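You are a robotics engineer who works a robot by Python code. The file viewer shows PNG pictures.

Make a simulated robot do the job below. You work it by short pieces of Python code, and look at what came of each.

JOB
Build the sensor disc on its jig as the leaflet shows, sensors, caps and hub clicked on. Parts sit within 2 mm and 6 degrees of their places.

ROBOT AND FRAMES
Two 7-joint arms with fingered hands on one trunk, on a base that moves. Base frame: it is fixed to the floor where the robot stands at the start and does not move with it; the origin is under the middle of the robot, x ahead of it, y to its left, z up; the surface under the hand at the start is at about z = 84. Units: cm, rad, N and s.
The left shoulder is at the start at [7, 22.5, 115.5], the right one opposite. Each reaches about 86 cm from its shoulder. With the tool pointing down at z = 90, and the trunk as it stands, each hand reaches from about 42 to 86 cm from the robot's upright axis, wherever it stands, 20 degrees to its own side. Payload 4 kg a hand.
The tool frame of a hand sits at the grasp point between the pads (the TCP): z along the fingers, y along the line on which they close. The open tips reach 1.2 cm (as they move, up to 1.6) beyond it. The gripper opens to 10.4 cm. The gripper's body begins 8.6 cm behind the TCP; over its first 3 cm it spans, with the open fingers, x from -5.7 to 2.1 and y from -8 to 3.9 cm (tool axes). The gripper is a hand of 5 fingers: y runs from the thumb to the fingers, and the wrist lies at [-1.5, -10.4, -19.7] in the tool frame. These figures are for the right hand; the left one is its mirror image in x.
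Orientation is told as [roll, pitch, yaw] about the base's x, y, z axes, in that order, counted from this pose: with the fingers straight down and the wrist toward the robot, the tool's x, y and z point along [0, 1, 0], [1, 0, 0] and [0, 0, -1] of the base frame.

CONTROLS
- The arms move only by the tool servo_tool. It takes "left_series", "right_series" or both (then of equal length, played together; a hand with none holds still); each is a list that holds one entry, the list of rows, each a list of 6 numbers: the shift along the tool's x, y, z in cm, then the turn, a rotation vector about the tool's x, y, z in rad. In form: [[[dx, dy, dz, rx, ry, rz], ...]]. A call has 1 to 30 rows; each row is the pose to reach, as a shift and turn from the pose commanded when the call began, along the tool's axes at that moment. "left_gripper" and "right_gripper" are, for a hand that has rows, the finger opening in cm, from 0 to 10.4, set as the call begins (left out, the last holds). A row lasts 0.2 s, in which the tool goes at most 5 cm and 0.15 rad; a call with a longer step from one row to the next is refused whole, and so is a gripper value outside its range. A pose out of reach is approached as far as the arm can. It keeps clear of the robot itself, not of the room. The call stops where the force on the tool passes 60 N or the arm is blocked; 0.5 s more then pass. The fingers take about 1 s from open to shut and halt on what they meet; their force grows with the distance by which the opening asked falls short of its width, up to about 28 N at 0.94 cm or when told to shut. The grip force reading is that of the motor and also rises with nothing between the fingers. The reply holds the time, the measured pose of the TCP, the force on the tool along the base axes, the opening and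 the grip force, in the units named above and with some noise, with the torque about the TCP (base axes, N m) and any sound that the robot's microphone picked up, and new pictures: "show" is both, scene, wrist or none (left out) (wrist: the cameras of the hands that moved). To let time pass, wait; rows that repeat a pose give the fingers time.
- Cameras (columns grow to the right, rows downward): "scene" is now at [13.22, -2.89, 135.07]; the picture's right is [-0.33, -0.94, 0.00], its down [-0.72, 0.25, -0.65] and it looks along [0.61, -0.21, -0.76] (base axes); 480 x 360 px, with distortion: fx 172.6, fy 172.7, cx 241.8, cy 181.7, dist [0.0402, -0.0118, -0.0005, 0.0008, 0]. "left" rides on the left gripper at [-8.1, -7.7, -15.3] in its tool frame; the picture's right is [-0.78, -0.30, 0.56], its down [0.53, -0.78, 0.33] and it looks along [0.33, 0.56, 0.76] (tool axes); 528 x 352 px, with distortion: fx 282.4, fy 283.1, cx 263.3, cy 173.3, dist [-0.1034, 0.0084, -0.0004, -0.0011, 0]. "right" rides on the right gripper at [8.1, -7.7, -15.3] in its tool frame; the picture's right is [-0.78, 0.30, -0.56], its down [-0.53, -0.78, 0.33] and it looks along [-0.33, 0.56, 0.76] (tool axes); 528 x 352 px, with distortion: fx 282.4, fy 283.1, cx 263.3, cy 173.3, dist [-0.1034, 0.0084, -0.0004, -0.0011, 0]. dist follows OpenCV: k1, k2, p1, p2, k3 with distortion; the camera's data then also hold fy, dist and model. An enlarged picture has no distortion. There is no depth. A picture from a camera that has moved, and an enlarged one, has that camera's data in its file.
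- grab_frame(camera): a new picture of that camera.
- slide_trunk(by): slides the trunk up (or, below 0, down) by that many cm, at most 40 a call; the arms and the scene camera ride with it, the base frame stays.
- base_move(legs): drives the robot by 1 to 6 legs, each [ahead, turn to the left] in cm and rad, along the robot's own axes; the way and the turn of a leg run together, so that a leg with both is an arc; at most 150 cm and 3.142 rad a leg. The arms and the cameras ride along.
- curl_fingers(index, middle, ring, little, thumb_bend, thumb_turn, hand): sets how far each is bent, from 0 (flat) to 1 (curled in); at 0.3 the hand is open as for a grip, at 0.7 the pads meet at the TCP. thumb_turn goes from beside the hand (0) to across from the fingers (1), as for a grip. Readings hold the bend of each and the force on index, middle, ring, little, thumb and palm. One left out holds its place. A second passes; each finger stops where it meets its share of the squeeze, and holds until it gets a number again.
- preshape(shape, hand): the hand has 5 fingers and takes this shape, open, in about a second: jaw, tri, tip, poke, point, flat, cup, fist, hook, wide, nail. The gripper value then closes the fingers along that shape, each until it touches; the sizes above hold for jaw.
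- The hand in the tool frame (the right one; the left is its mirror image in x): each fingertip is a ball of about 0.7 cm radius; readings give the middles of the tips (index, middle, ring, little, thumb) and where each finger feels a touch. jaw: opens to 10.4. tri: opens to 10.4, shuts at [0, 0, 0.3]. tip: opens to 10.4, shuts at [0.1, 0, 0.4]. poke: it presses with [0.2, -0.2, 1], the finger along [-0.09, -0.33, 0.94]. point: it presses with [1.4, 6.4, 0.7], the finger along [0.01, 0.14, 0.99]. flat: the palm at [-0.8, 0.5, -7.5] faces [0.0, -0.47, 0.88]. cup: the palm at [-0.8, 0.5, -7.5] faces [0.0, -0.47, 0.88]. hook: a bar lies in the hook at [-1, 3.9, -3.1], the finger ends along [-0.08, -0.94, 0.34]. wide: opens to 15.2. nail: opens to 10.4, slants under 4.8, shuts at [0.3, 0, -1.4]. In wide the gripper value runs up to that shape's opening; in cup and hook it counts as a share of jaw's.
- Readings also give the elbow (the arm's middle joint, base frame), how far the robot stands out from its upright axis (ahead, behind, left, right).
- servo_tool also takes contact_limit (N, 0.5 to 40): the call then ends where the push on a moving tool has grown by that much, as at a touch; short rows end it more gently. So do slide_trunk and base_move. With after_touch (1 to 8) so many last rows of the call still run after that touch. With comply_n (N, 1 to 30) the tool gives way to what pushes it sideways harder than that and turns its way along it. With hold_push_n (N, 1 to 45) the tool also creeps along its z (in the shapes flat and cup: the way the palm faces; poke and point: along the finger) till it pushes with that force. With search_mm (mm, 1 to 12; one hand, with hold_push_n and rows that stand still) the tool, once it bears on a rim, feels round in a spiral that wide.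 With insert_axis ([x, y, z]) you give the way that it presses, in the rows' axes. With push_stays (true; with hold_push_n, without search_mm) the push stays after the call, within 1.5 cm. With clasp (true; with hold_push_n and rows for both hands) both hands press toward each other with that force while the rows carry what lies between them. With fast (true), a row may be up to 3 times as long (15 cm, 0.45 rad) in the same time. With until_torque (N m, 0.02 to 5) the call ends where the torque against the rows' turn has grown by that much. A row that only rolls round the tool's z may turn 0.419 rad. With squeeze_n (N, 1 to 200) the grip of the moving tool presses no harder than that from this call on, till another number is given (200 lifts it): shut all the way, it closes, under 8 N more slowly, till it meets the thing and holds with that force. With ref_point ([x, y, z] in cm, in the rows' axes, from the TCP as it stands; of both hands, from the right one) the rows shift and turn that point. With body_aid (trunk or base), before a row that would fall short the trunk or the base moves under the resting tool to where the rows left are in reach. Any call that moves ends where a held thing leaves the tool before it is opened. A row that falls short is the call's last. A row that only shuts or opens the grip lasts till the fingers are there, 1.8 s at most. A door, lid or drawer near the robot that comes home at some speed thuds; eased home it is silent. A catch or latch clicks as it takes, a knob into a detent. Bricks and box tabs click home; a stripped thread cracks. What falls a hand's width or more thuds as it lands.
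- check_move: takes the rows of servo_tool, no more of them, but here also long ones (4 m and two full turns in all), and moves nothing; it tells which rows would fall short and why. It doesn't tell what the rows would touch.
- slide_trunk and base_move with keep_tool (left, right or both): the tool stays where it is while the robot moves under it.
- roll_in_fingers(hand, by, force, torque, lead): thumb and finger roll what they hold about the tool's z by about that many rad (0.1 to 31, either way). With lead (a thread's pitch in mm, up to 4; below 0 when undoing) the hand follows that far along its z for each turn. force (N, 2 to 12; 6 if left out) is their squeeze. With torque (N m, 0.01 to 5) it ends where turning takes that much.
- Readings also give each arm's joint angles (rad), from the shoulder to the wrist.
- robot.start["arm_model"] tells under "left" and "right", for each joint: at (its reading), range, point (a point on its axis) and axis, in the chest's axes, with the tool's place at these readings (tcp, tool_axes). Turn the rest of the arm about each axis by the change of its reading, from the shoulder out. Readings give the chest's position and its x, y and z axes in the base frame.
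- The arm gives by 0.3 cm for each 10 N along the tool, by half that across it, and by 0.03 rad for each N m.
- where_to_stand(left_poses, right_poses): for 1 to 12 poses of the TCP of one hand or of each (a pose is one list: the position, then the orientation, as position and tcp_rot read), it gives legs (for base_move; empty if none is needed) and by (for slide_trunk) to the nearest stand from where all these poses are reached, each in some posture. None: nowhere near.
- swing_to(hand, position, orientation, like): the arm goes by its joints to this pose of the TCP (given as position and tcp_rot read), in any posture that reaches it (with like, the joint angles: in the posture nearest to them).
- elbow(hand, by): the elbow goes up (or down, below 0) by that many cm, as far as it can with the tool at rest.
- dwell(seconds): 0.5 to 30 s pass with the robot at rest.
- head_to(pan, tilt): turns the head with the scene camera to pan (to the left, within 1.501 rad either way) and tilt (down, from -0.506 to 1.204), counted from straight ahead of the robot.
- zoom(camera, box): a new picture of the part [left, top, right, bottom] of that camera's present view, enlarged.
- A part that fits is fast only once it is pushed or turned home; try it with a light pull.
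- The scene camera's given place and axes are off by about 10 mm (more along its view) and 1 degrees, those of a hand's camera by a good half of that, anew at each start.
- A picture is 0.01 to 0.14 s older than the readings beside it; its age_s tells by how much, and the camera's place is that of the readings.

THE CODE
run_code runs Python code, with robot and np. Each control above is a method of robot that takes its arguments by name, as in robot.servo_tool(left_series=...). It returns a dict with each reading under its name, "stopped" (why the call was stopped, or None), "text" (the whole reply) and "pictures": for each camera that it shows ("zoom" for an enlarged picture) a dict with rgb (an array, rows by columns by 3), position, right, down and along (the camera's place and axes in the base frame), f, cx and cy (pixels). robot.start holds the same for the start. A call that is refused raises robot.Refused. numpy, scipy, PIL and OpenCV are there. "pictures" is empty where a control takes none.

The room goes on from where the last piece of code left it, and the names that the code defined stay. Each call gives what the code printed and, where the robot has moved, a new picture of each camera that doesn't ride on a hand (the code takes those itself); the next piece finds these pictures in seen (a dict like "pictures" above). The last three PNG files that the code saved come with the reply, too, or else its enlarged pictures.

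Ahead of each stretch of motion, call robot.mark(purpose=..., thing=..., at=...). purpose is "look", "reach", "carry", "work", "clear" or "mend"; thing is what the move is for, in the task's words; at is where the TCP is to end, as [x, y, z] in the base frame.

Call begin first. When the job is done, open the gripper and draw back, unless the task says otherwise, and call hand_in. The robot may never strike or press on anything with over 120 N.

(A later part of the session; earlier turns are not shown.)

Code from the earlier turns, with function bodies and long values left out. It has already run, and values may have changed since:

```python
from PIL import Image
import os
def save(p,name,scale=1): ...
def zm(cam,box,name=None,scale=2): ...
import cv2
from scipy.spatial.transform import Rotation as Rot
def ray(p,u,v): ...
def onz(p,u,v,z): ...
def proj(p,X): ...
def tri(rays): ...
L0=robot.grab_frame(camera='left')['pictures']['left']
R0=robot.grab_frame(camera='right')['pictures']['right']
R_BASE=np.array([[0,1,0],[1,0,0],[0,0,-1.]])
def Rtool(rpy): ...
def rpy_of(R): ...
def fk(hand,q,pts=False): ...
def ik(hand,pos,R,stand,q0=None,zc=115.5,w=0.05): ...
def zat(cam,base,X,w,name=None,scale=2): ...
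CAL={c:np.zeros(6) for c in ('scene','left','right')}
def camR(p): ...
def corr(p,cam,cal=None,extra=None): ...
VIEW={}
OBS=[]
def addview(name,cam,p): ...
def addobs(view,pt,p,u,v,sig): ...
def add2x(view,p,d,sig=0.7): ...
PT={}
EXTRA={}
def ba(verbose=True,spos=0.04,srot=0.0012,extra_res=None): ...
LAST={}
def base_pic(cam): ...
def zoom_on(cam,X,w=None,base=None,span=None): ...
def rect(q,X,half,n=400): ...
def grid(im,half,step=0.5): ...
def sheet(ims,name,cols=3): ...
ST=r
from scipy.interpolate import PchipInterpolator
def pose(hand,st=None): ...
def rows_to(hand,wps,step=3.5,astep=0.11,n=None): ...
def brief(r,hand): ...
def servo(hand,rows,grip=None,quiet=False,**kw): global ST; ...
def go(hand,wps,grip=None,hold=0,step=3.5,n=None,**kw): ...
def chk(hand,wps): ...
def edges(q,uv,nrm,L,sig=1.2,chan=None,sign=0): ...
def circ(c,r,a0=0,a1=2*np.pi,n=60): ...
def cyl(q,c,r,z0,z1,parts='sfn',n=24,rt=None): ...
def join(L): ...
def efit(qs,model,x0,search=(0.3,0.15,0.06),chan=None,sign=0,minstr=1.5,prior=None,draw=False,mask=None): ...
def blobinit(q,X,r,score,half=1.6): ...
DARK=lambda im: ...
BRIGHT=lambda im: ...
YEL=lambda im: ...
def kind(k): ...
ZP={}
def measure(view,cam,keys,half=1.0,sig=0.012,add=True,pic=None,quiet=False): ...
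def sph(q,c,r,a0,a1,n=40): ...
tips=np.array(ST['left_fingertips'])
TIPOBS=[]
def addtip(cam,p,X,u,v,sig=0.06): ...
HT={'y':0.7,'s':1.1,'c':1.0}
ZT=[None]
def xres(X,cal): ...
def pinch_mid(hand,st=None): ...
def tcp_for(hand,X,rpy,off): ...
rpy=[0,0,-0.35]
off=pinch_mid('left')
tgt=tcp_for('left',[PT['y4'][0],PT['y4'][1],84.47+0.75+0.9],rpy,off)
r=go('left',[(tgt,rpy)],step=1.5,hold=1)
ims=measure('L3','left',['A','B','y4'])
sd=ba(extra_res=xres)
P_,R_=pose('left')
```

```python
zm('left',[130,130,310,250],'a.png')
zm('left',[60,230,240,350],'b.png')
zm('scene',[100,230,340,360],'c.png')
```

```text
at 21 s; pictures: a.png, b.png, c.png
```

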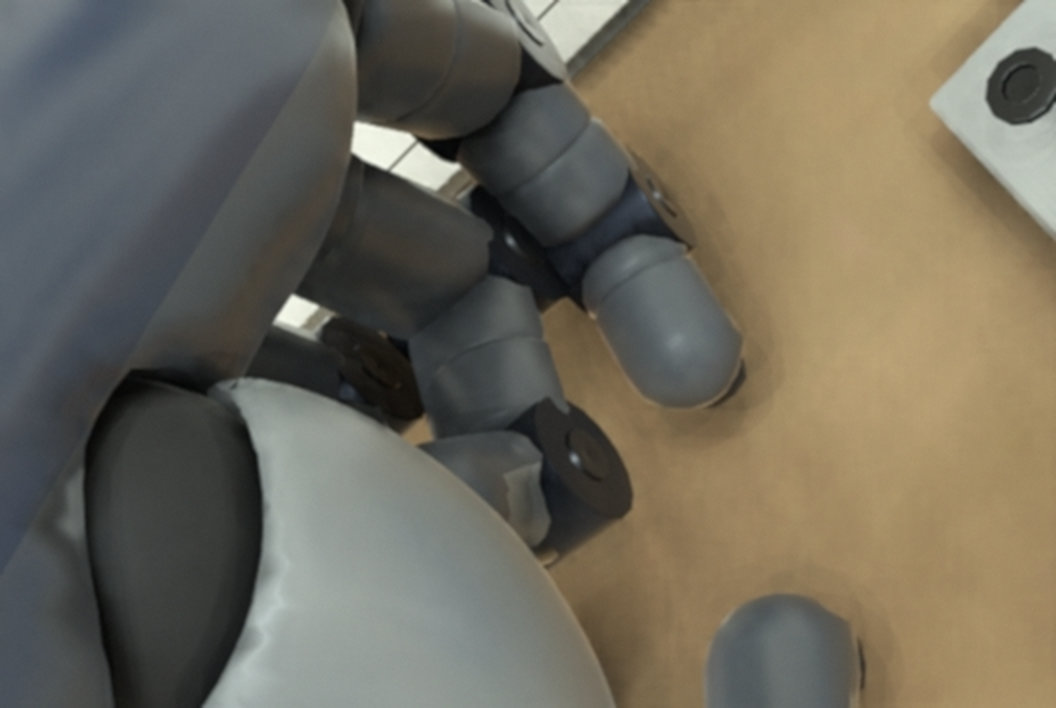

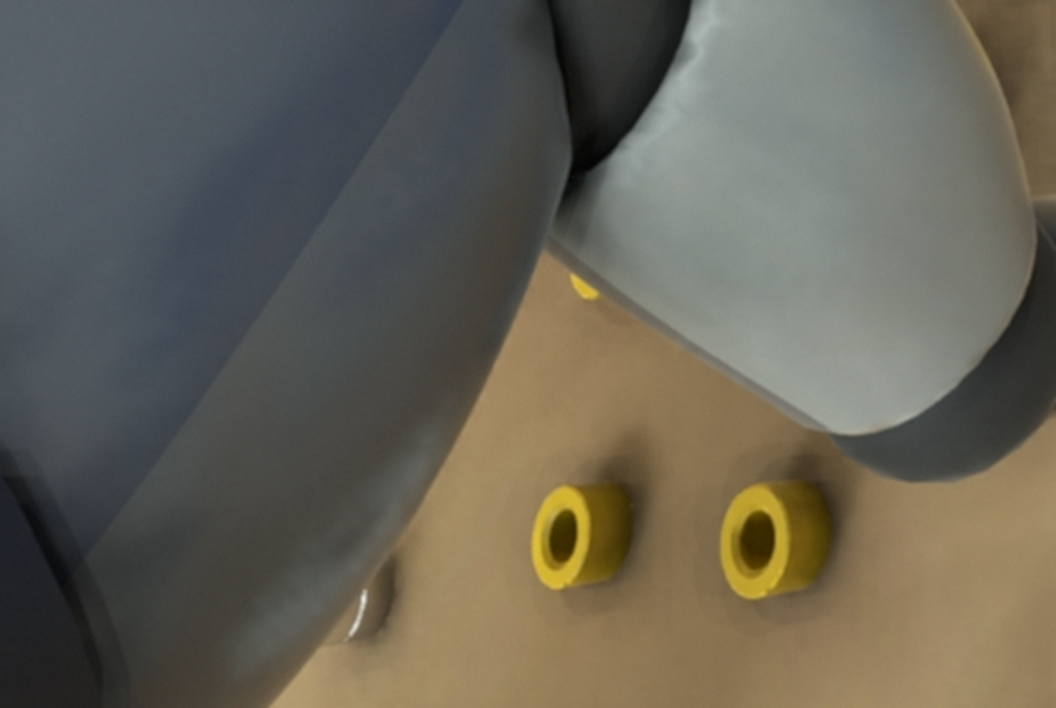

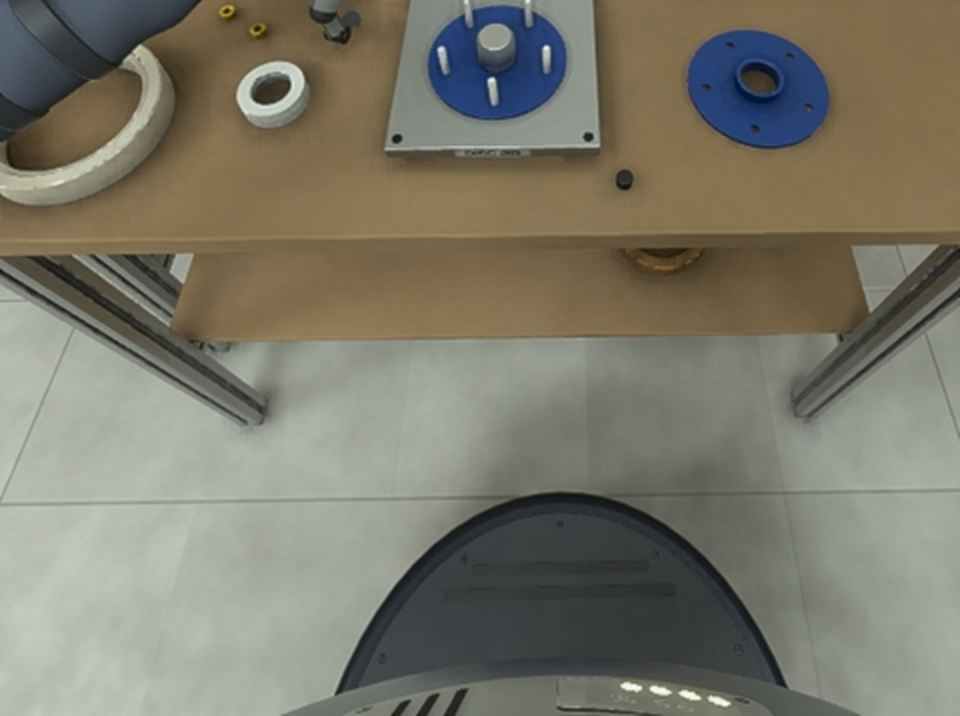

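```python
robot.mark(purpose='mend',thing='spacer that slipped out of sight',at=[62.7,-6.2,91])
P_,R_=pose('left')
r=go('left',[(P_+[0,0,4.5],rpy),([62.7,-6.2,91.5],rpy)],step=2.5,hold=1)
print(r['left_fingertips'],r['chest position'])
save(base_pic('left'),'a.png',2)
base_pic('scene'); save(zoom_on('scene',[63,-10,86],w=110),'b.png',2)
```

```text
t 22.8 left [62.68, -6.36, 91.38] [0.0, 0.003, -0.349] F [-0.2, 0.3, -0.6] T [-0.01, 0.01, -0.02] open 2.43 grip 0.0 ff [0.0, 0.0, 0.0, 0.0, 0.1, 0.1] stopped None
    left joints allow a turn about the tool's z of: [3.316, -2.443]
[[-0.18, 1.95, -1.41], [0.89, -0.42, -4.61], [2.52, -0.69, -5.53], [3.64, -0.75, -6.21], [-0.17, -2.05, -1.52]] [5.02, -27.02, 115.53]
at 23 s; pictures: scene, a.png, b.png
```

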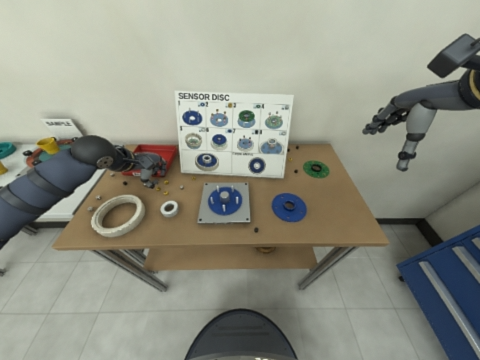

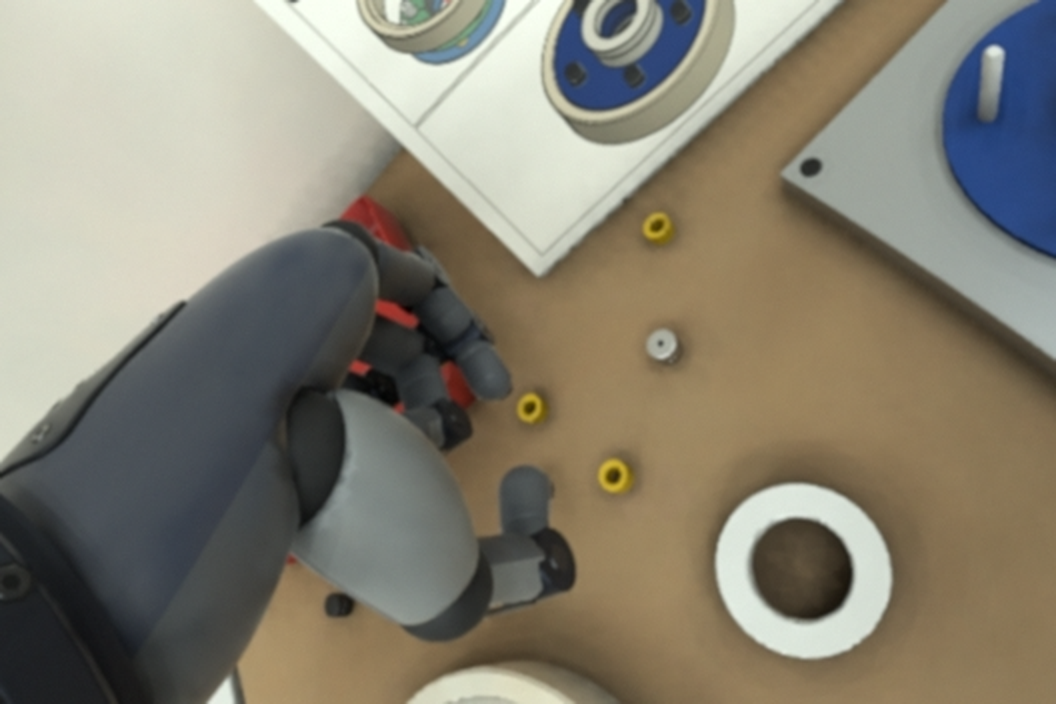

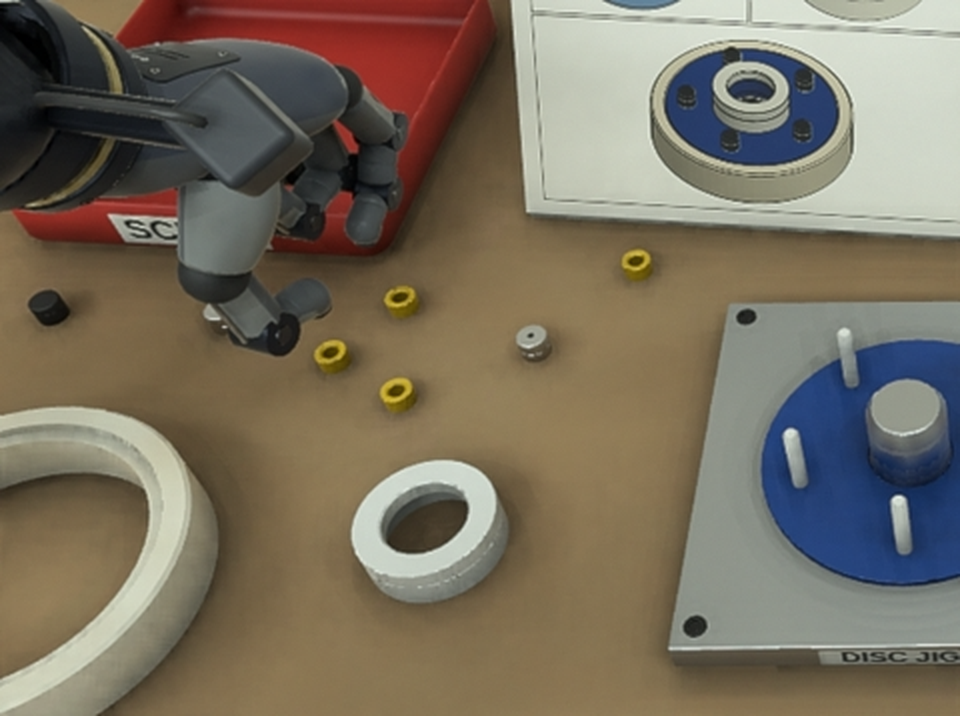

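```python
q=corr(LAST['left'],'left'); PT['y6']=onz(q,657/2,225/2,PT['y4'][2]); print(PT['y6'])
ims=measure('L4','left',['A','y6','s5','y1','y3'])
ims+=measure('S4','scene',['A','B','C','D','y6','s5','y1','y2','y3','post'],quiet=True)
P_,R_=pose('left'); tips=np.array(ST['left_fingertips']); T3=P_+tips@R_.T
out=[]
for cam in ('left','scene'):
    p=zoom_on(cam,(T3[0]+T3[4])/2,span=7); q=corr(p,cam); im=cv2.resize(p['rgb'],None,fx=2,fy=2,interpolation=cv2.INTER_CUBIC)
    for i in (0,4):
        for a in proj(q,sph(q,T3[i],0.7,0,6.28)[0]): cv2.circle(im,(int(a[0]*2+1),int(a[1]*2+1)),1,(255,0,0),-1)
    out.append(im); ZP[('tips',cam)]=p
Image.fromarray(out[0]).save('b.png');Image.fromarray(out[1]).save('c.png'); sheet(ims,'a.png',6)
sd=ba(extra_res=xres)
for k in ('A','y4','y6','y3'): print(k,PT[k],sd[k])
```

```text
[ 68.98 -16.17  85.08]
L4 A [ 64.37 -21.3    0.45] d [ 0.07 -0.07] rms 0.009 inl 1.00
L4 y6 [ 69.02 -16.14   0.64] d [0.03 0.04] rms 0.004 inl 1.00
L4 s5 [ 64.68 -11.98   0.14] d [ 0.07 -0.1 ] rms 0.001 inl 1.00
L4 y1 [68.02 -5.85  0.64] d [ 0.05 -0.11] rms 0.004 inl 0.98
L4 y3 [62.59 -6.56  0.64] d [ 0.08 -0.12] rms 0.004 inl 0.98
scene [ 0.49 -0.77  0.27] [0.65 0.77 0.57] sd [0.21 0.15 0.28] [0.11 0.15 0.16]
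left [-0.07 -0.1   0.15] [-0.59  0.52  0.42] sd [0.06 0.09 0.27] [0.14 0.12 0.18]
right [ 0.61 -0.08  1.03] [-0.35 -0.24  0.26] sd [0.26 0.22 0.25] [0.23 0.21 0.2 ]
old [-0.05 -0.17  0.  ] rms 0.33743201329815126
worst [('R0', 'post', [1.2, 0.0]), ('R1', 'pcb', [-0.1, -1.1]), ('R1', 'lfR', [-0.3, 1.0]), ('S0', 'lfR', [-1.0, -0.6]), ('S0', 'lfL', [0.8, 0.2])]
A [ 64.28 -21.28  85.77] [0.15 0.09 0.23]
y4 [ 63.51 -15.91  85.12] [0.15 0.09 0.23]
y6 [ 68.97 -16.12  85.11] [0.16 0.1  0.23]
y3 [62.55 -6.5  85.13] [0.16 0.1  0.23]
at 23 s; pictures: b.png, c.png, a.png
```

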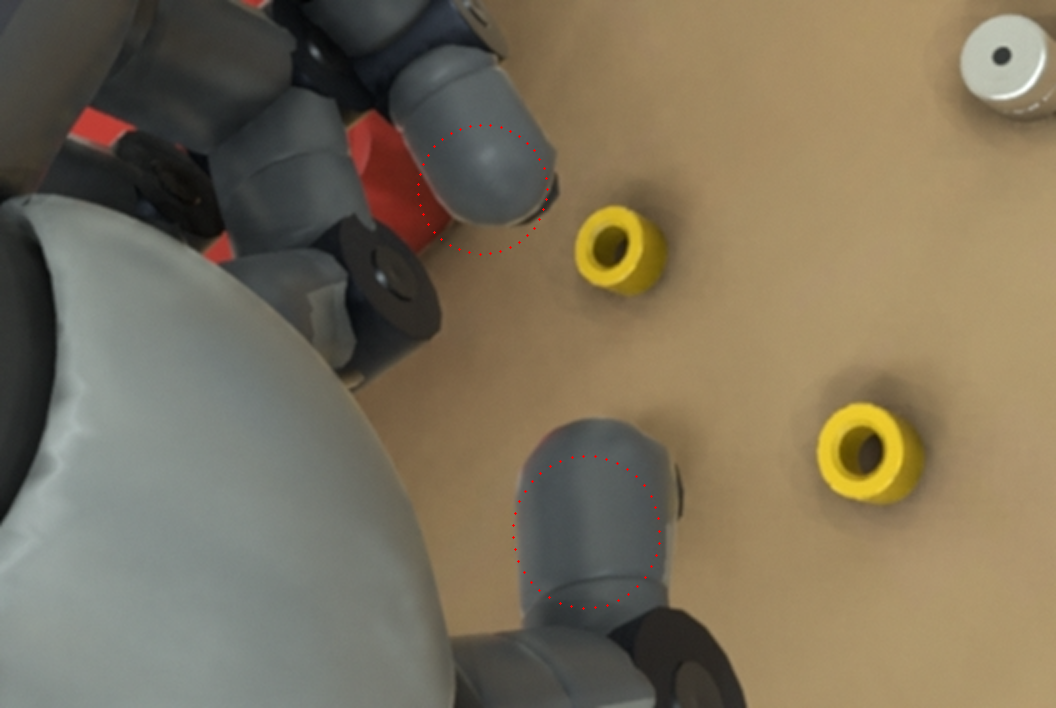

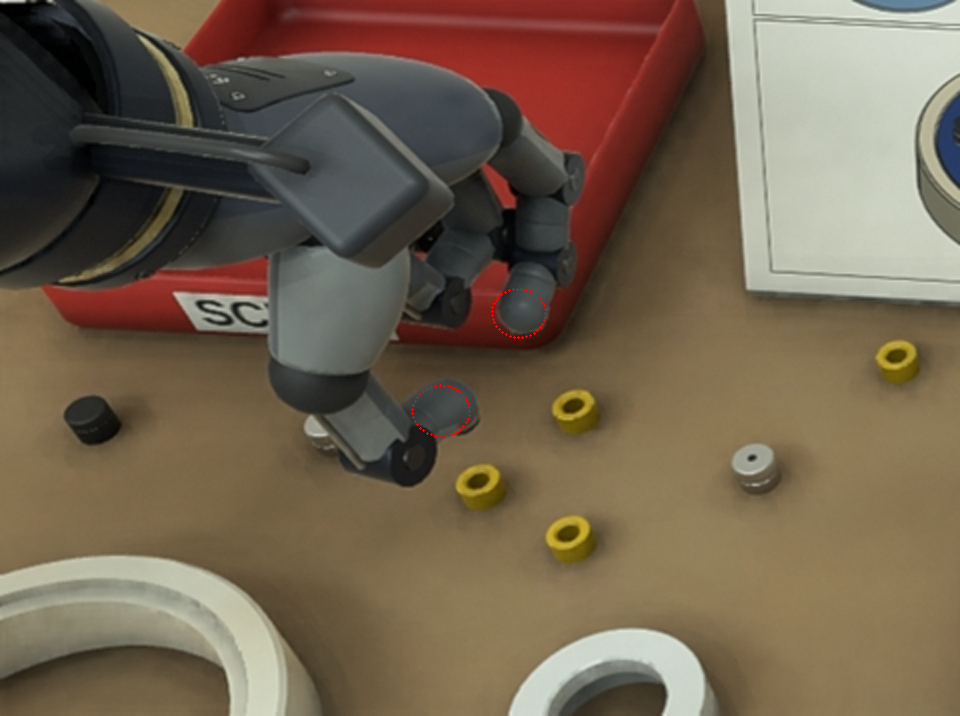

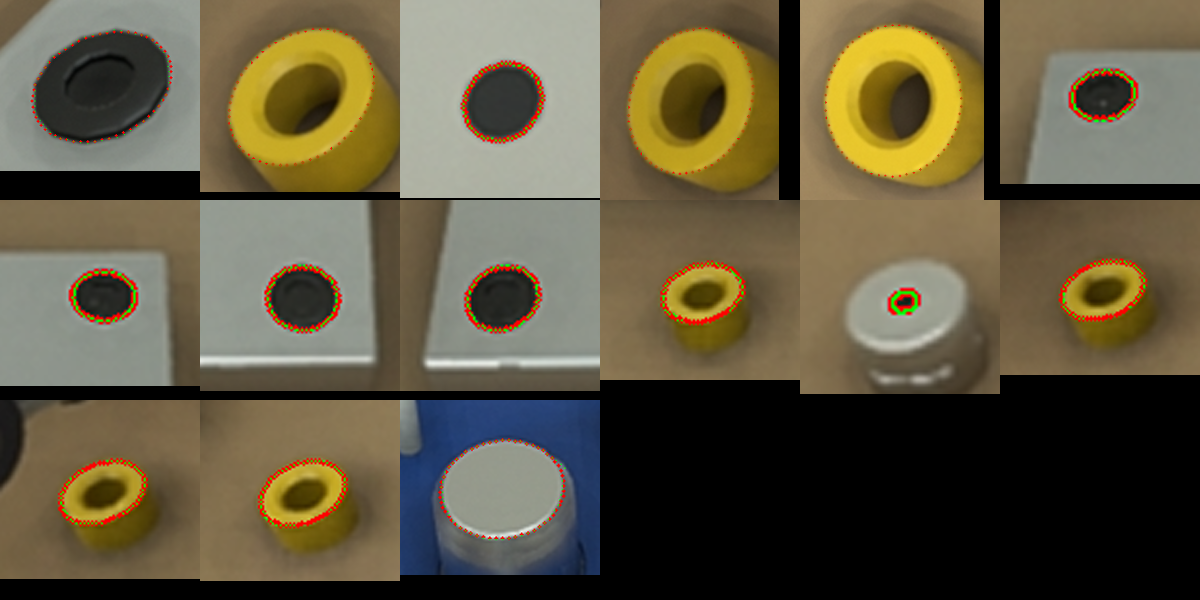

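```python
MOUNT={'left':(np.array([-8.1,-7.7,-15.3]),np.array([[-0.78,-0.30,0.56],[0.53,-0.78,0.33],[0.33,0.56,0.76]]).T)}
def mount_from(st,p,hand):
    P,R=pose(hand,st); return R.T@(np.array(p['position'])-P),R.T@camR(p)
print(mount_from(robot.start,L0,'left'))
print(mount_from(ST,LAST['left'],'left'))
print(mount_from(ST,ZP[('tips','left')],'left'))
t0,M0=mount_from(robot.start,L0,'left')
for cam,c,xy,s in TIPOBS: print(c, M0@c+t0)
for v in ('L1','L2','L3','L4'):
    p=VIEW[v][1]; R=camR(p)@M0.T; print(v,np.array(p['position'])-R@t0,rpy_of(R).round(4).tolist(),EXTRA[v].round(4).tolist())
print(ST['left_position'],ST['left_tcp_rot'])
print(sorted(os.listdir('pics'))[-8:])
```

```text
(array([ -8.27,  -7.61, -15.33]), array([[-0.78,  0.53,  0.34],
       [-0.3 , -0.78,  0.55],
       [ 0.56,  0.33,  0.76]]))
(array([ -8.06,  -7.56, -15.32]), array([[-0.78,  0.53,  0.33],
       [-0.3 , -0.78,  0.55],
       [ 0.56,  0.33,  0.76]]))
(array([ -8.06,  -7.56, -15.32]), array([[-0.78,  0.53,  0.33],
       [-0.3 , -0.78,  0.55],
       [ 0.56,  0.33,  0.76]]))
[-1.01  1.28 18.4 ] [-0.62  1.9  -1.46]
[-0.03  4.11 16.38] [-0.55 -1.71 -1.52]
L1 [ 60.24 -21.04 109.37] [0.0005, 0.001, -0.1084] [-0.0218, -0.0296, 0.0009, -0.0009, 0.0009, -0.0007]
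L2 [ 63.24 -15.35  90.55] [0.001, 0.0012, -0.3497] [0.0306, -0.0247, -0.0392, -0.001, -0.0007, 0.0001]
L3 [ 63.69 -15.3   84.54] [0.0031, -0.0076, -0.3579] [0.0365, -0.0108, 0.027, -0.0002, -0.0007, -0.0001]
L4 [62.78 -6.22 91.35] [-0.0023, 0.0031, -0.3499] [-0.0317, 0.0421, 0.0281, 0.0007, 0.0001, 0.0004]
[62.68, -6.36, 91.38] [0.0, 0.003, -0.349]
['138_zoom.json', '138_zoom.png', '139_zoom.json', '139_zoom.png', '140_zoom.json', '140_zoom.png', '141_zoom.json', '141_zoom.png']
at 23 s; pictures: none, as the robot has not moved
```

```python
for v in ('S2','S3','S4'): print(v,VIEW[v][1]['position'].tolist(),VIEW[v][1]['along'].tolist())
Ms=[mount_from(robot.start,L0,'left')[1],mount_from(ST,LAST['left'],'left')[1]]
Mr=mount_from(robot.start,R0,'right'); print(Mr)
Fx=np.diag([-1,1,1.]); Ms.append(Fx@Mr[1]@np.diag([-1,1,1.]))
ML=Rot.from_matrix(np.array(Ms)).mean().as_matrix(); print(ML.round(4).tolist())
MOUNT={'left':(np.array([-8.1,-7.68,-15.3]),ML),'right':(np.array([8.1,-7.68,-15.3]),Fx@ML@Fx)}
def tcp_from_cam(p,hand):
    t,M=MOUNT[hand]; R=camR(p)@M.T; return np.array(p['position'])-R@t,R
old=list(TIPOBS); TIPOBS.clear()
def addtip_tool(hand,Xt,xy,sig):
    t,M=MOUNT[hand]; TIPOBS.append((hand,M.T@(np.array(Xt)-t),np.array(xy),sig))
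addtip_tool('left',[-0.35,1.71,-1.46],old[0][2],0.12); addtip_tool('left',[-0.27,-1.9,-1.51],old[1][2],0.12)
p=ZP[('tips','left')]
for i,(U,V) in [(0,(490,160)),(4,(593,493))]:
    addtip_tool('left',ST['left_fingertips'][i],[(U/2-.25-p['cx'])/p['f'],(V/2-.25-p['cy'])/p['f']],0.12)
sd=ba(extra_res=xres,spos=0.1,srot=0.002)
for v in EXTRA: print(v,EXTRA[v][:3],(EXTRA[v][3:]*1000).round(1))
for k in ('A','y4','y6','y3'): print(k,PT[k],sd[k])
print(xres(PT,CAL)[:8])
for v in ('L2','L3','L4'):
    P,R=tcp_from_cam(VIEW[v][1],'left'); print(v,P,R.T@(PT['y4']-P))
```

```text
S2 [18.83, -28.54, 135.24] [0.655, -0.0732, -0.7521]
S3 [18.83, -28.53, 135.14] [0.655, -0.0731, -0.7521]
S4 [18.83, -28.53, 135.32] [0.655, -0.0732, -0.7521]
(array([  8.06,  -7.84, -15.43]), array([[-0.78, -0.53, -0.33],
       [ 0.3 , -0.78,  0.55],
       [-0.55,  0.33,  0.76]]))
[[-0.7775, 0.5333, 0.3333], [-0.2957, -0.7777, 0.5548], [0.5551, 0.3328, 0.7623]]
scene [ 0.41 -0.72  0.09] [0.68 0.68 0.52] sd [0.26 0.18 0.34] [0.12 0.2  0.22]
left [-0.16  0.1   0.03] [-0.53  0.4   0.34] sd [0.07 0.1  0.32] [0.18 0.15 0.22]
right [ 0.51 -0.08  0.89] [-0.25 -0.25  0.23] sd [0.3  0.25 0.31] [0.26 0.23 0.25]
old [-0.1  -0.14  0.  ] rms 0.3066770668010618
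worst [('R1', 'pcb', [-0.1, -1.1]), ('R0', 'post', [1.1, 0.1]), ('R1', 'lfR', [-0.2, 1.0]), ('S0', 'lfR', [-1.0, -0.6]), ('S0', 'lfL', [0.8, 0.2])]
L0 [-0.02  0.07 -0.04] [1.  0.5 0.5]
L1 [-0.02 -0.04  0.01] [-0.7  1.  -0.9]
R0 [ 0.04 -0.06  0.01] [-0.7 -0.8 -0.6]
R1 [-0.02  0.04 -0.02] [1.  0.9 0.4]
S0 [-0.02 -0.02  0.02] [ 0.1  0.  -0.4]
S2 [-0.04  0.03  0.02] [-0.2 -0.4 -0.4]
L2 [ 0.03 -0.04 -0.04] [-0.7 -0.3  0.3]
S3 [ 0.03 -0.01 -0.02] [0.1 0.1 0.3]
L3 [ 0.04 -0.02  0.03] [-0.1 -0.4 -0.1]
L4 [-0.06  0.06  0.03] [0.4 0.1 0.2]
S4 [ 0.03 -0.   -0.01] [-0.   0.1  0.3]
A [ 64.2  -21.08  85.84] [0.2  0.12 0.3 ]
y4 [ 63.43 -15.7   85.18] [0.2  0.13 0.31]
y6 [ 68.9  -15.91  85.18] [0.21 0.13 0.31]
y3 [62.45 -6.28 85.19] [0.2  0.14 0.31]
[ 0.11 -0.89  0.38 -0.19 -0.23  0.41 -0.23  0.37]
L2 [ 63.26 -15.49  90.6 ] [-0.17  0.23  5.42]
L3 [ 63.71 -15.44  84.6 ] [-0.34 -0.17 -0.58]
L4 [62.81 -6.36 91.4 ] [-8.57  3.8   6.21]
at 23 s; pictures: none, as the robot has not moved
```

```python
def pose(hand,st=None):
    if st is not None: return np.array(st[hand+'_position'],float),Rtool(st[hand+'_tcp_rot'])
    return tcp_from_cam(base_pic(hand),hand)
VN=[10]
def look(hand,keys,**kw):
    VN[0]+=1; v=hand[0].upper()+str(VN[0]); base_pic(hand)
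    ims=measure(v,hand,keys,**kw); return v,ims
def seen_at(v,k,z=None):
    """where view v alone puts point k, on its known height"""
    ob=[o for o in OBS if o[0]==v and o[1]==k][0]; q=corr(VIEW[v][1],VIEW[v][0]); d=ob[2]*q['right']+ob[3]*q['down']+q['along']
    return q['position']+d*((z or PT[k][2])-q['position'][2])/d[2]
OFF={'left':np.array([-0.26,-0.06,-1.47]),'right':np.array([0.26,-0.06,-1.47])}
robot.mark(purpose='reach',thing='spacer 1',at=[62.6,-6.1,83.8])
X=seen_at('L4','y3'); zt=PT['y3'][2]-0.7
tgt=tcp_for('left',[X[0],X[1],zt+0.75+2.0],rpy,OFF['left']); print(tgt)
r=go('left',[(tgt,rpy)],step=1.2,hold=1,grip=2.9)
print(r['left_fingertips'])
v,ims=look('left',['y3','s5','y6','A'])
save(zoom_on('left',PT['y3']+[0,0,1],span=6),'b.png',2); sheet(ims,'a.png',6)
P_,R_=pose('left'); print('spacer in tool',R_.T@(seen_at(v,'y3')-P_),P_)
base_pic('scene'); save(zoom_on('scene',PT['y3']),'c.png',2)
```

```text
[62.65 -6.14 85.77]
t 24.3 left [62.65, -6.09, 85.62] [0.0, 0.003, -0.349] F [0.1, 0.8, -1.2] T [0.02, 0.01, 0.04] open 2.87 grip 0.0 ff [0.0, 0.0, 0.0, 0.0, 0.1, 0.1] stopped None
    left joints allow a turn about the tool's z of: [3.316, -2.443]
[[-0.23, 2.16, -1.46], [0.89, -0.42, -4.61], [2.52, -0.69, -5.53], [3.64, -0.75, -6.21], [-0.21, -2.16, -1.4]]
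L11 y3 [62.53 -6.24  0.65] d [0.07 0.04] rms 0.005 inl 0.95
L11 s5 [ 64.62 -11.72   0.14] d [0.08 0.02] rms 0.001 inl 1.00
L11 y6 [ 69.03 -15.93   0.65] d [ 0.13 -0.02] rms 0.004 inl 1.00
L11 A [ 64.3  -21.13   0.46] d [ 0.1  -0.06] rms 0.012 inl 1.00
spacer in tool [-0.26 -0.03  0.72] [62.65 -6.01 85.91]
at 24 s; pictures: scene, b.png, a.png, c.png
```

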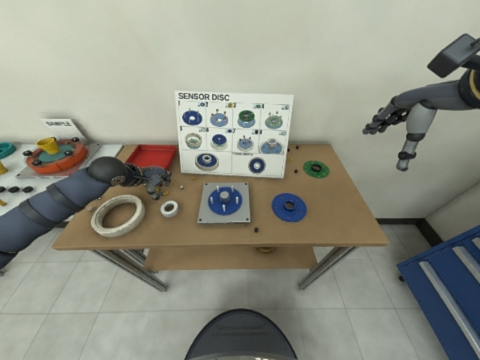

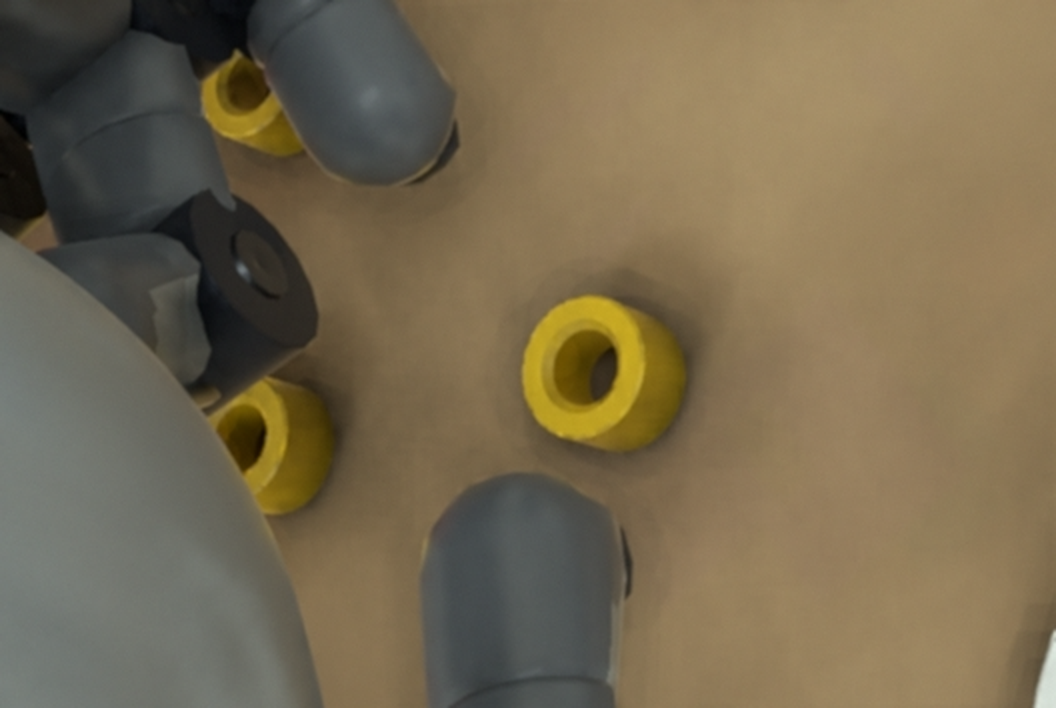

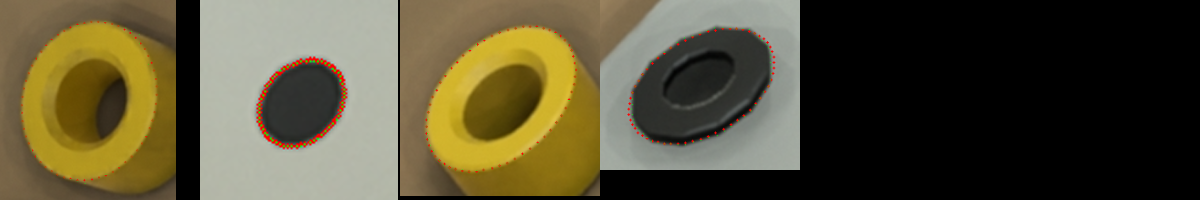

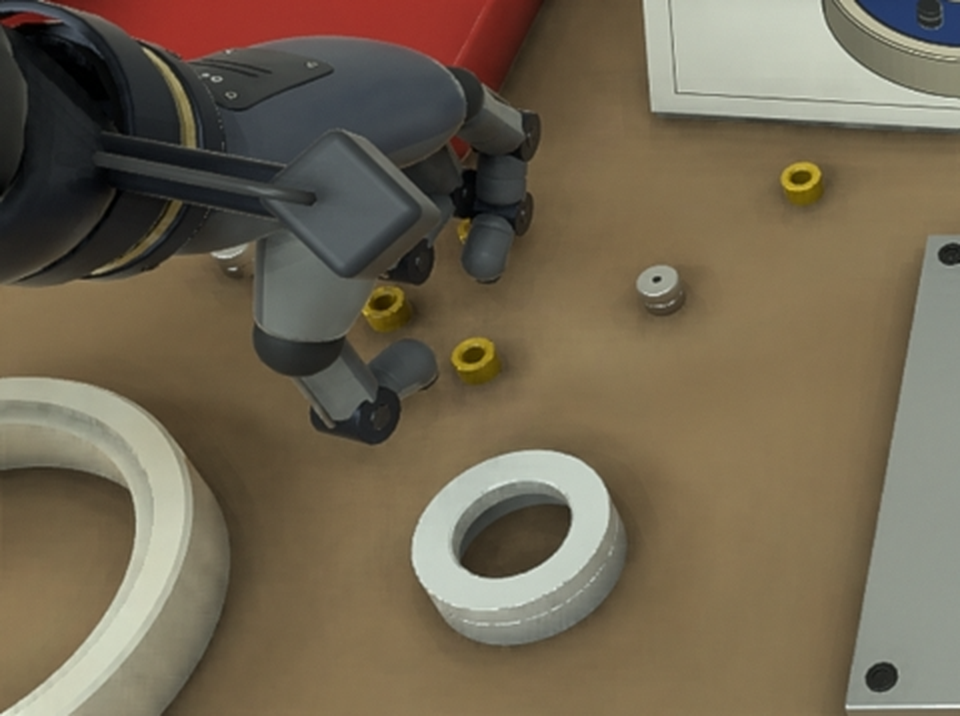

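```python
def line(d,step,hold=0):
    d=np.array(d,float); n=max(1,int(np.ceil(np.linalg.norm(d)/step))); rows=[list(d*(i+1)/n)+[0,0,0] for i in range(n)]
    return rows+[rows[-1]]*hold
r=servo('left',line([0,0,2.8],0.25),contact_limit=2.5)
print(r['left_fingertips'])
v,ims=look('left',['y3','s5','y6','A'])
save(zoom_on('left',PT['y3']+[0,0,0],span=6),'b.png',2)
P_,R_=pose('left'); print('spacer in tool',R_.T@(seen_at(v,'y3')-P_),P_)
base_pic('scene'); save(zoom_on('scene',PT['y3']),'c.png',2)
```

```text
t 27.4 left [62.74, -6.1, 83.21] [-0.001, 0.001, -0.348] F [-1.0, -0.6, 1.2] T [-0.02, -0.01, -0.01] open 2.88 grip 0.0 ff [1.2, 0.0, 0.1, 0.0, 0.1, 0.0] stopped stopped in row 12 (left hand): the force on the tool changed by as much as was asked; the commanded pose now lies on the row's line, as far along as the tool got
    left_touch: [[-0.56, 1.67, -0.74], -, -, -, -] | left joints allow a turn about the tool's z of: [3.316, -2.443] | stopped in row 12 (left hand): the force on the tool changed by as much as was asked; the commanded pose now lies on the row's line, as far along as the tool got
[[-0.26, 2.11, -1.37], [0.89, -0.42, -4.61], [2.52, -0.69, -5.53], [3.64, -0.75, -6.21], [-0.21, -2.16, -1.4]]
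L12 y3 [62.36 -6.38  0.64] d [-0.09 -0.1 ] rms 0.003 inl 0.97
L12 s5 [ 64.4  -11.79   0.14] d [-0.14 -0.06] rms 0.001 inl 1.00
L12 y6 [ 68.75 -15.96   0.65] d [-0.15 -0.05] rms 0.004 inl 0.98
L12 A [ 64.06 -21.07   0.46] d [-0.14  0.  ] rms 0.015 inl 1.00
spacer in tool [-0.34 -0.11 -1.87] [62.59 -6.09 83.32]
at 27 s; pictures: scene, b.png, c.png
```

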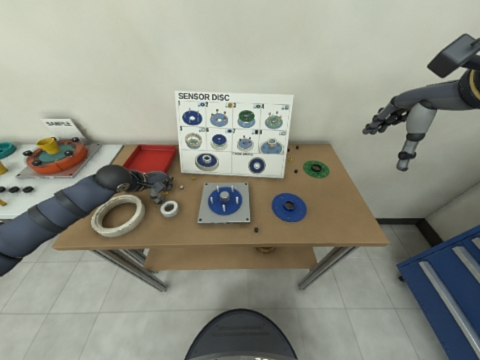

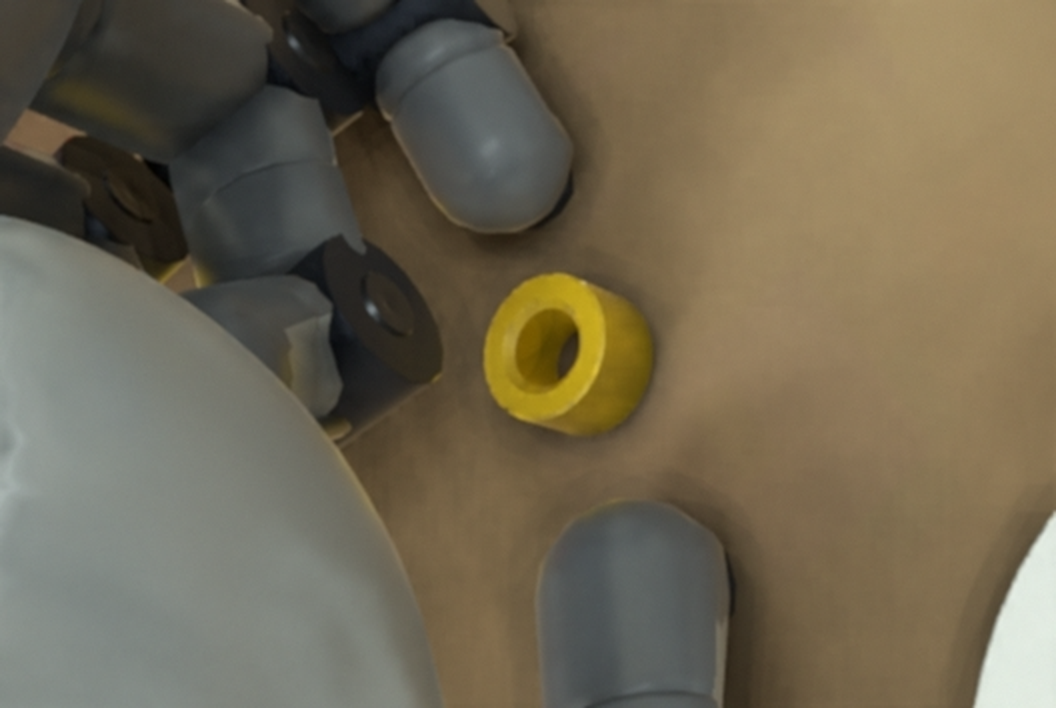

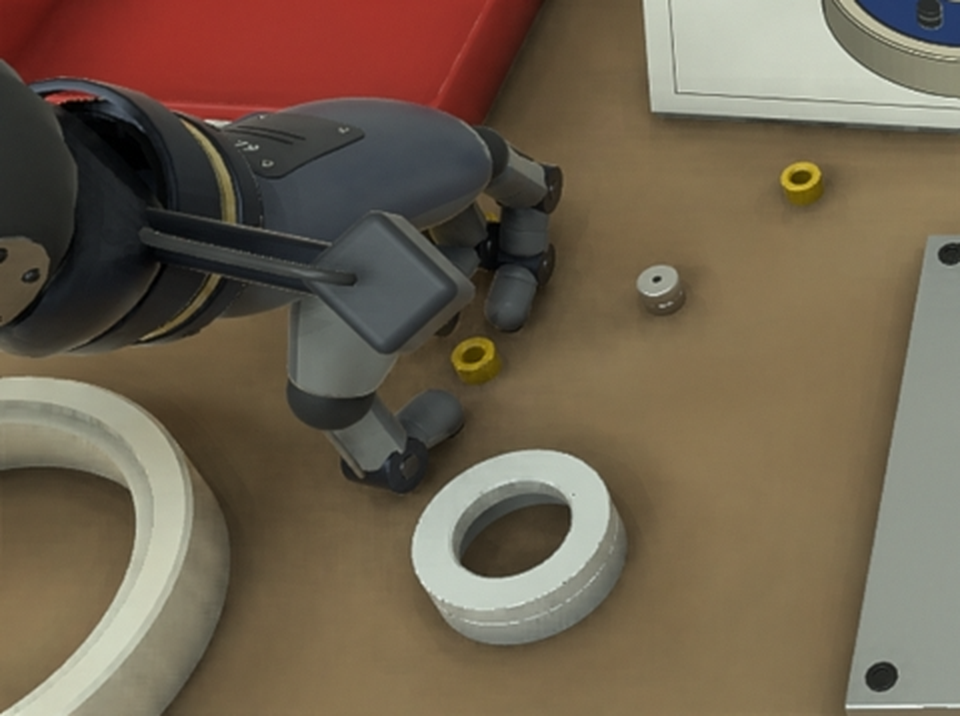

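```python
ZT[0]=84.0
sd=ba(extra_res=xres,spos=0.1,srot=0.002)
for v_ in EXTRA: print(v_,EXTRA[v_][:3],(EXTRA[v_][3:]*1000).round(1))
for k in ('A','y4','y6','y3','post'): print(k,PT[k],sd[k])
print(xres(PT,CAL)[:8], np.linalg.norm(PT['A']-PT['B']))
def full(v):
    return corr(VIEW[v][1],VIEW[v][0],extra=EXTRA.get(v))
def tool_of(v):
    P,R=tcp_from_cam(VIEW[v][1],VIEW[v][0]); e=EXTRA[v]; E=Rot.from_rotvec(e[3:]).as_matrix(); c=np.array(VIEW[v][1]['position'])
    return c+e[:3]+E@(P-c),E@R
P_,R_=tool_of(v); print(P_,R_.T@(PT['y3']-P_))
P_,R_=tool_of('L3'); print(P_,R_.T@(PT['y4']-P_))
```

```text
scene [ 0.26 -0.61  0.45] [0.66 0.7  0.53] sd [0.23 0.16 0.26] [0.12 0.19 0.2 ]
left [-0.17  0.2   0.52] [-0.52  0.43  0.33] sd [0.07 0.08 0.14] [0.17 0.15 0.21]
right [ 0.33 -0.16  1.24] [-0.27 -0.27  0.23] sd [0.27 0.25 0.23] [0.26 0.22 0.24]
old [-0.07 -0.09  0.  ] rms 0.2996335318188416
worst [('R1', 'pcb', [-0.1, -1.1]), ('R0', 'post', [1.0, 0.0]), ('R1', 'lfR', [-0.2, 1.0]), ('S0', 'lfR', [-0.9, -0.6]), ('S0', 'lfL', [0.8, 0.2])]
L0 [-0.01  0.04 -0.04] [0.6 0.3 0.3]
L1 [-0.   -0.09  0.03] [-1.1  0.7 -1.1]
R0 [ 0.04 -0.05  0.01] [-0.6 -0.7 -0.5]
R1 [-0.02  0.04 -0.01] [0.9 0.8 0.3]
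S0 [-0.04  0.    0.02] [ 0.3  0.2 -0.1]
S2 [-0.03  0.02  0.02] [-0.2 -0.5 -0.5]
L2 [ 0.02 -0.05 -0.06] [-0.4 -0.4  0.1]
S3 [ 0.04 -0.02 -0.02] [0.1 0.  0.1]
L3 [ 0.02 -0.03  0.02] [-0.2 -0.2 -0.1]
L4 [-0.07  0.07  0.03] [ 0.4 -0.  -0.1]
S4 [ 0.03 -0.   -0.01] [-0.1  0.   0.2]
L11 [-0.02 -0.01 -0.11] [ 0.6  0.9 -0.4]
L12 [0.02 0.07 0.06] [-0.1 -0.3  1.4]
A [ 64.46 -20.96  85.38] [0.1  0.09 0.05]
y4 [ 63.7  -15.58  84.71] [0.1  0.09 0.05]
y6 [ 69.18 -15.79  84.72] [0.1  0.09 0.05]
y3 [62.72 -6.13 84.73] [0.1  0.08 0.05]
post [ 56.01 -27.67  88.73] [0.12 0.11 0.06]
[-0.15 -1.32  0.33  0.1  -0.52 -0.07 -0.26  0.69] 15.238552527754033
[62.61 -6.01 83.38] [-0.07  0.15 -1.34]
[ 63.74 -15.48  84.62] [-0.11 -0.   -0.1 ]
at 27 s; pictures: none, as the robot has not moved
```

```python
r=servo('left',[[0.18,0.17,0,0,0,0]]*7,grip=0,squeeze_n=5,hold_push_n=3)
print(r['left_fingertips'])
base_pic('left'); save(zoom_on('left',PT['y3']),'b.png',2)
base_pic('scene'); save(zoom_on('scene',PT['y3']),'c.png',2)
```

```text
t 29.3 left [62.8, -5.94, 83.38] [-0.001, 0.0, -0.346] F [0.0, 1.1, 4.2] T [-0.03, 0.0, 0.07] open 0.74 grip 4.9 ff [8.1, 0.1, 0.0, 0.1, 5.6, 0.1] stopped None
    left_mean force: [0.49, 0.08, 2.35] | left_touch: [[-0.45, 0.66, -1.14], -, -, -, [-0.28, -0.82, -1.41]] | right_mean force: [0.11, 0.14, 0.0] | left joints allow a turn about the tool's z of: [3.316, -2.443]
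[[-0.4, 0.9, -1.41], [0.88, -0.34, -5.33], [2.5, -0.66, -6.05], [3.61, -0.69, -6.68], [-0.31, -1.49, -1.55]]
at 29 s; pictures: scene, b.png, c.png
```

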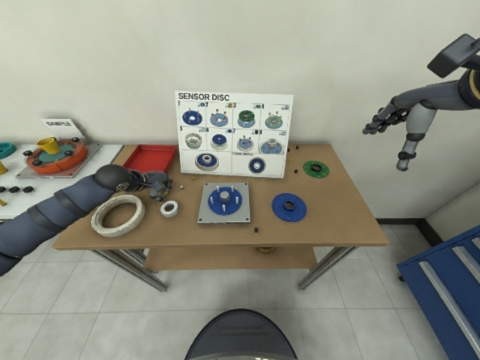

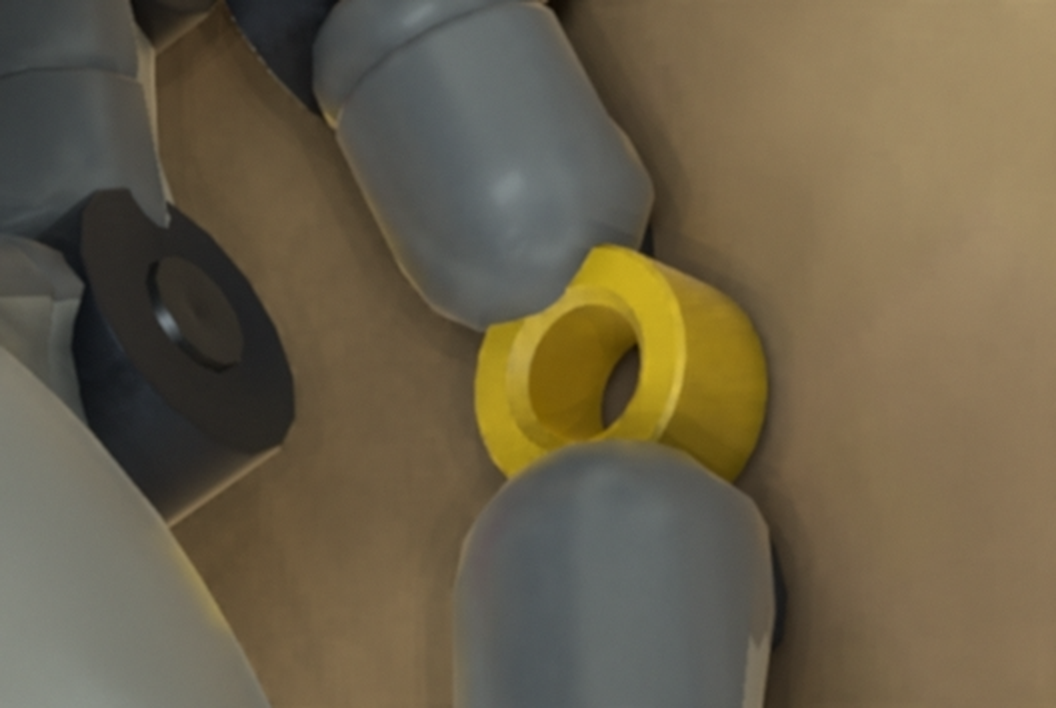

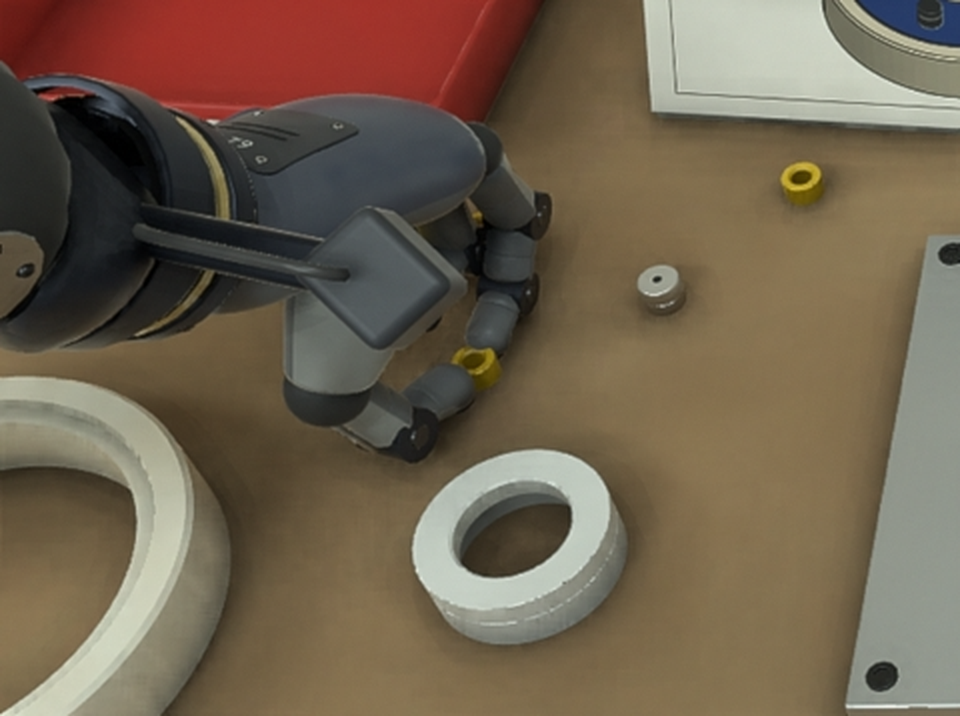

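```python
def rows_to(hand,wps,step=3.5,astep=0.11,n=None,ease=0.8,start=None):
    p0,R0_=start or pose(hand)
    P=[p0]+[np.array(w[0],float) for w in wps]
    Rs=[R0_]+[(Rtool(w[1]) if np.ndim(w[1])==1 else w[1]) for w in wps]
    RV=[Rot.from_matrix(R0_.T@R).as_rotvec() for R in Rs]
    d=[max(np.linalg.norm(P[i+1]-P[i])/step,np.linalg.norm(RV[i+1]-RV[i])/astep,1e-3) for i in range(len(wps))]
    s=np.r_[0,np.cumsum(d)]; Y=np.hstack([np.array(P),np.array(RV)])
    f=PchipInterpolator(s,Y) if len(wps)>1 else (lambda t: Y[0]+np.outer(t/s[-1],Y[1]-Y[0]))
    N=n or max(1,int(np.ceil(s[-1]*1.35)))
    while True:
        t=np.arange(1,N+1)/N; t=(1-ease)*t+ease*(1-np.cos(np.pi*t))/2
        Z=f(t*s[-1]); rows=np.hstack([(Z[:,:3]-p0)@R0_,Z[:,3:]])
        dd=np.diff(np.vstack([np.zeros(6),rows]),axis=0)
        if np.linalg.norm(dd[:,:3],axis=1).max()<4.9 and np.linalg.norm(dd[:,3:],axis=1).max()<0.145: return rows
        N+=1
def frame(axis):
    a=np.array(axis,float); a/=np.linalg.norm(a); e1=np.cross([0,1,0],a); e1/=np.linalg.norm(e1); return np.stack([e1,np.cross(a,e1),a],1)
def toolcam(p,hand):
    """the picture with its calibrated camera given in an upright tool frame: X=tool y, Y=tool x, Z=-tool z"""
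    t,M=MOUNT[hand]; q=dict(p); Mt=R_BASE@M; q.update(position=R_BASE@t,right=Mt[:,0],down=Mt[:,1],along=Mt[:,2]); return corr(q,hand)
def tilted(q,fn,c,tilt):
    """fn(q_local) gives an outline about the origin; placed at c and tilted by the rotation vector (tilt[0],tilt[1],0)"""
    R=Rot.from_rotvec([tilt[0],tilt[1],0]).as_matrix(); ql=dict(q); ql['position']=R.T@(q['position']-c)
    P,T=fn(ql); return P@R.T+c,T@R.T
def notgrey(q,uv):
    im=cv2.GaussianBlur(q['rgb'],(5,5),0).astype(int); g=((im[...,2]>im[...,0]-6)).astype(np.uint8); g=cv2.dilate(g,np.ones((11,11),np.uint8))
    H,W=g.shape; return g[np.clip(uv[:,1].astype(int),0,H-1),np.clip(uv[:,0].astype(int),0,W-1)]==0
def held_spacer(hand,x0=None,z0=1.34,zs=0.05):
    P,R=pose(hand); p=zoom_on(hand,P+R@(OFF[hand]+[0,0,.3])); q=toolcam(p,hand)
    def model(x,q): return tilted(q,lambda ql:join([cyl(ql,[0,0],0.645,-0.7,0,'sftn'),circ([0,0,-0.09],0.335,n=24)]),np.array(x[:3]),x[3:5])
    if x0 is None:
        X=blobinit(q,np.array([OFF[hand][1],OFF[hand][0],z0]),0.64,YEL,1.2); x0=[X[0],X[1],z0,0,0]
    x,rms,inl,im=efit(q,model,x0,search=(.2,.12,.07,.04),prior=[1,1,zs,.1,.1],draw=500,mask=notgrey)
    print('held',x,'rms %.3f inl %.2f'%(rms,inl)); return x,im
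x,im1=held_spacer('left',[-0.13,-0.25,1.34,0,0])
robot.mark(purpose='carry',thing='spacer 1',at=[55.3,-23.2,89.5])
P_,R_=pose('left'); rpy=[0,0,-0.6]
tgt=tcp_for('left',[PT['P5'][0],PT['P5'][1],PT['P5'][2]+0.7+1.2],rpy,[x[1],x[0],-x[2]]); print(PT['P5'],tgt)
r=go('left',[(P_+[0,0,3.5],R_),([60.5,-12,90],[0,0,-0.44]),(tgt,rpy)],step=2.6,hold=1)
x,im2=held_spacer('left',x)
sheet(im1+im2,'a.png',2)
save(base_pic('left'),'b.png',2)
```

```text
held [-0.3  -0.56  1.58 -0.01  0.05] rms 0.010 inl 0.55
[ 55.17 -23.26  88.91] [ 55.73 -22.97  89.23]
t 32.1 left [55.81, -22.9, 89.2] [-0.001, 0.002, -0.598] F [-0.1, 0.4, 0.2] T [-0.01, 0.01, -0.02] open 0.69 grip 4.7 ff [5.5, 0.1, 0.0, 0.1, 5.5, 0.1] stopped None
    left_touch: [[-0.38, 0.47, -1.43], -, -, -, [-0.32, -0.88, -1.48]] | left joints allow a turn about the tool's z of: [3.665, -0.873]
held [-0.27 -0.55  1.59  0.02  0.03] rms 0.003 inl 0.19
at 32 s; pictures: scene, a.png, b.png
```

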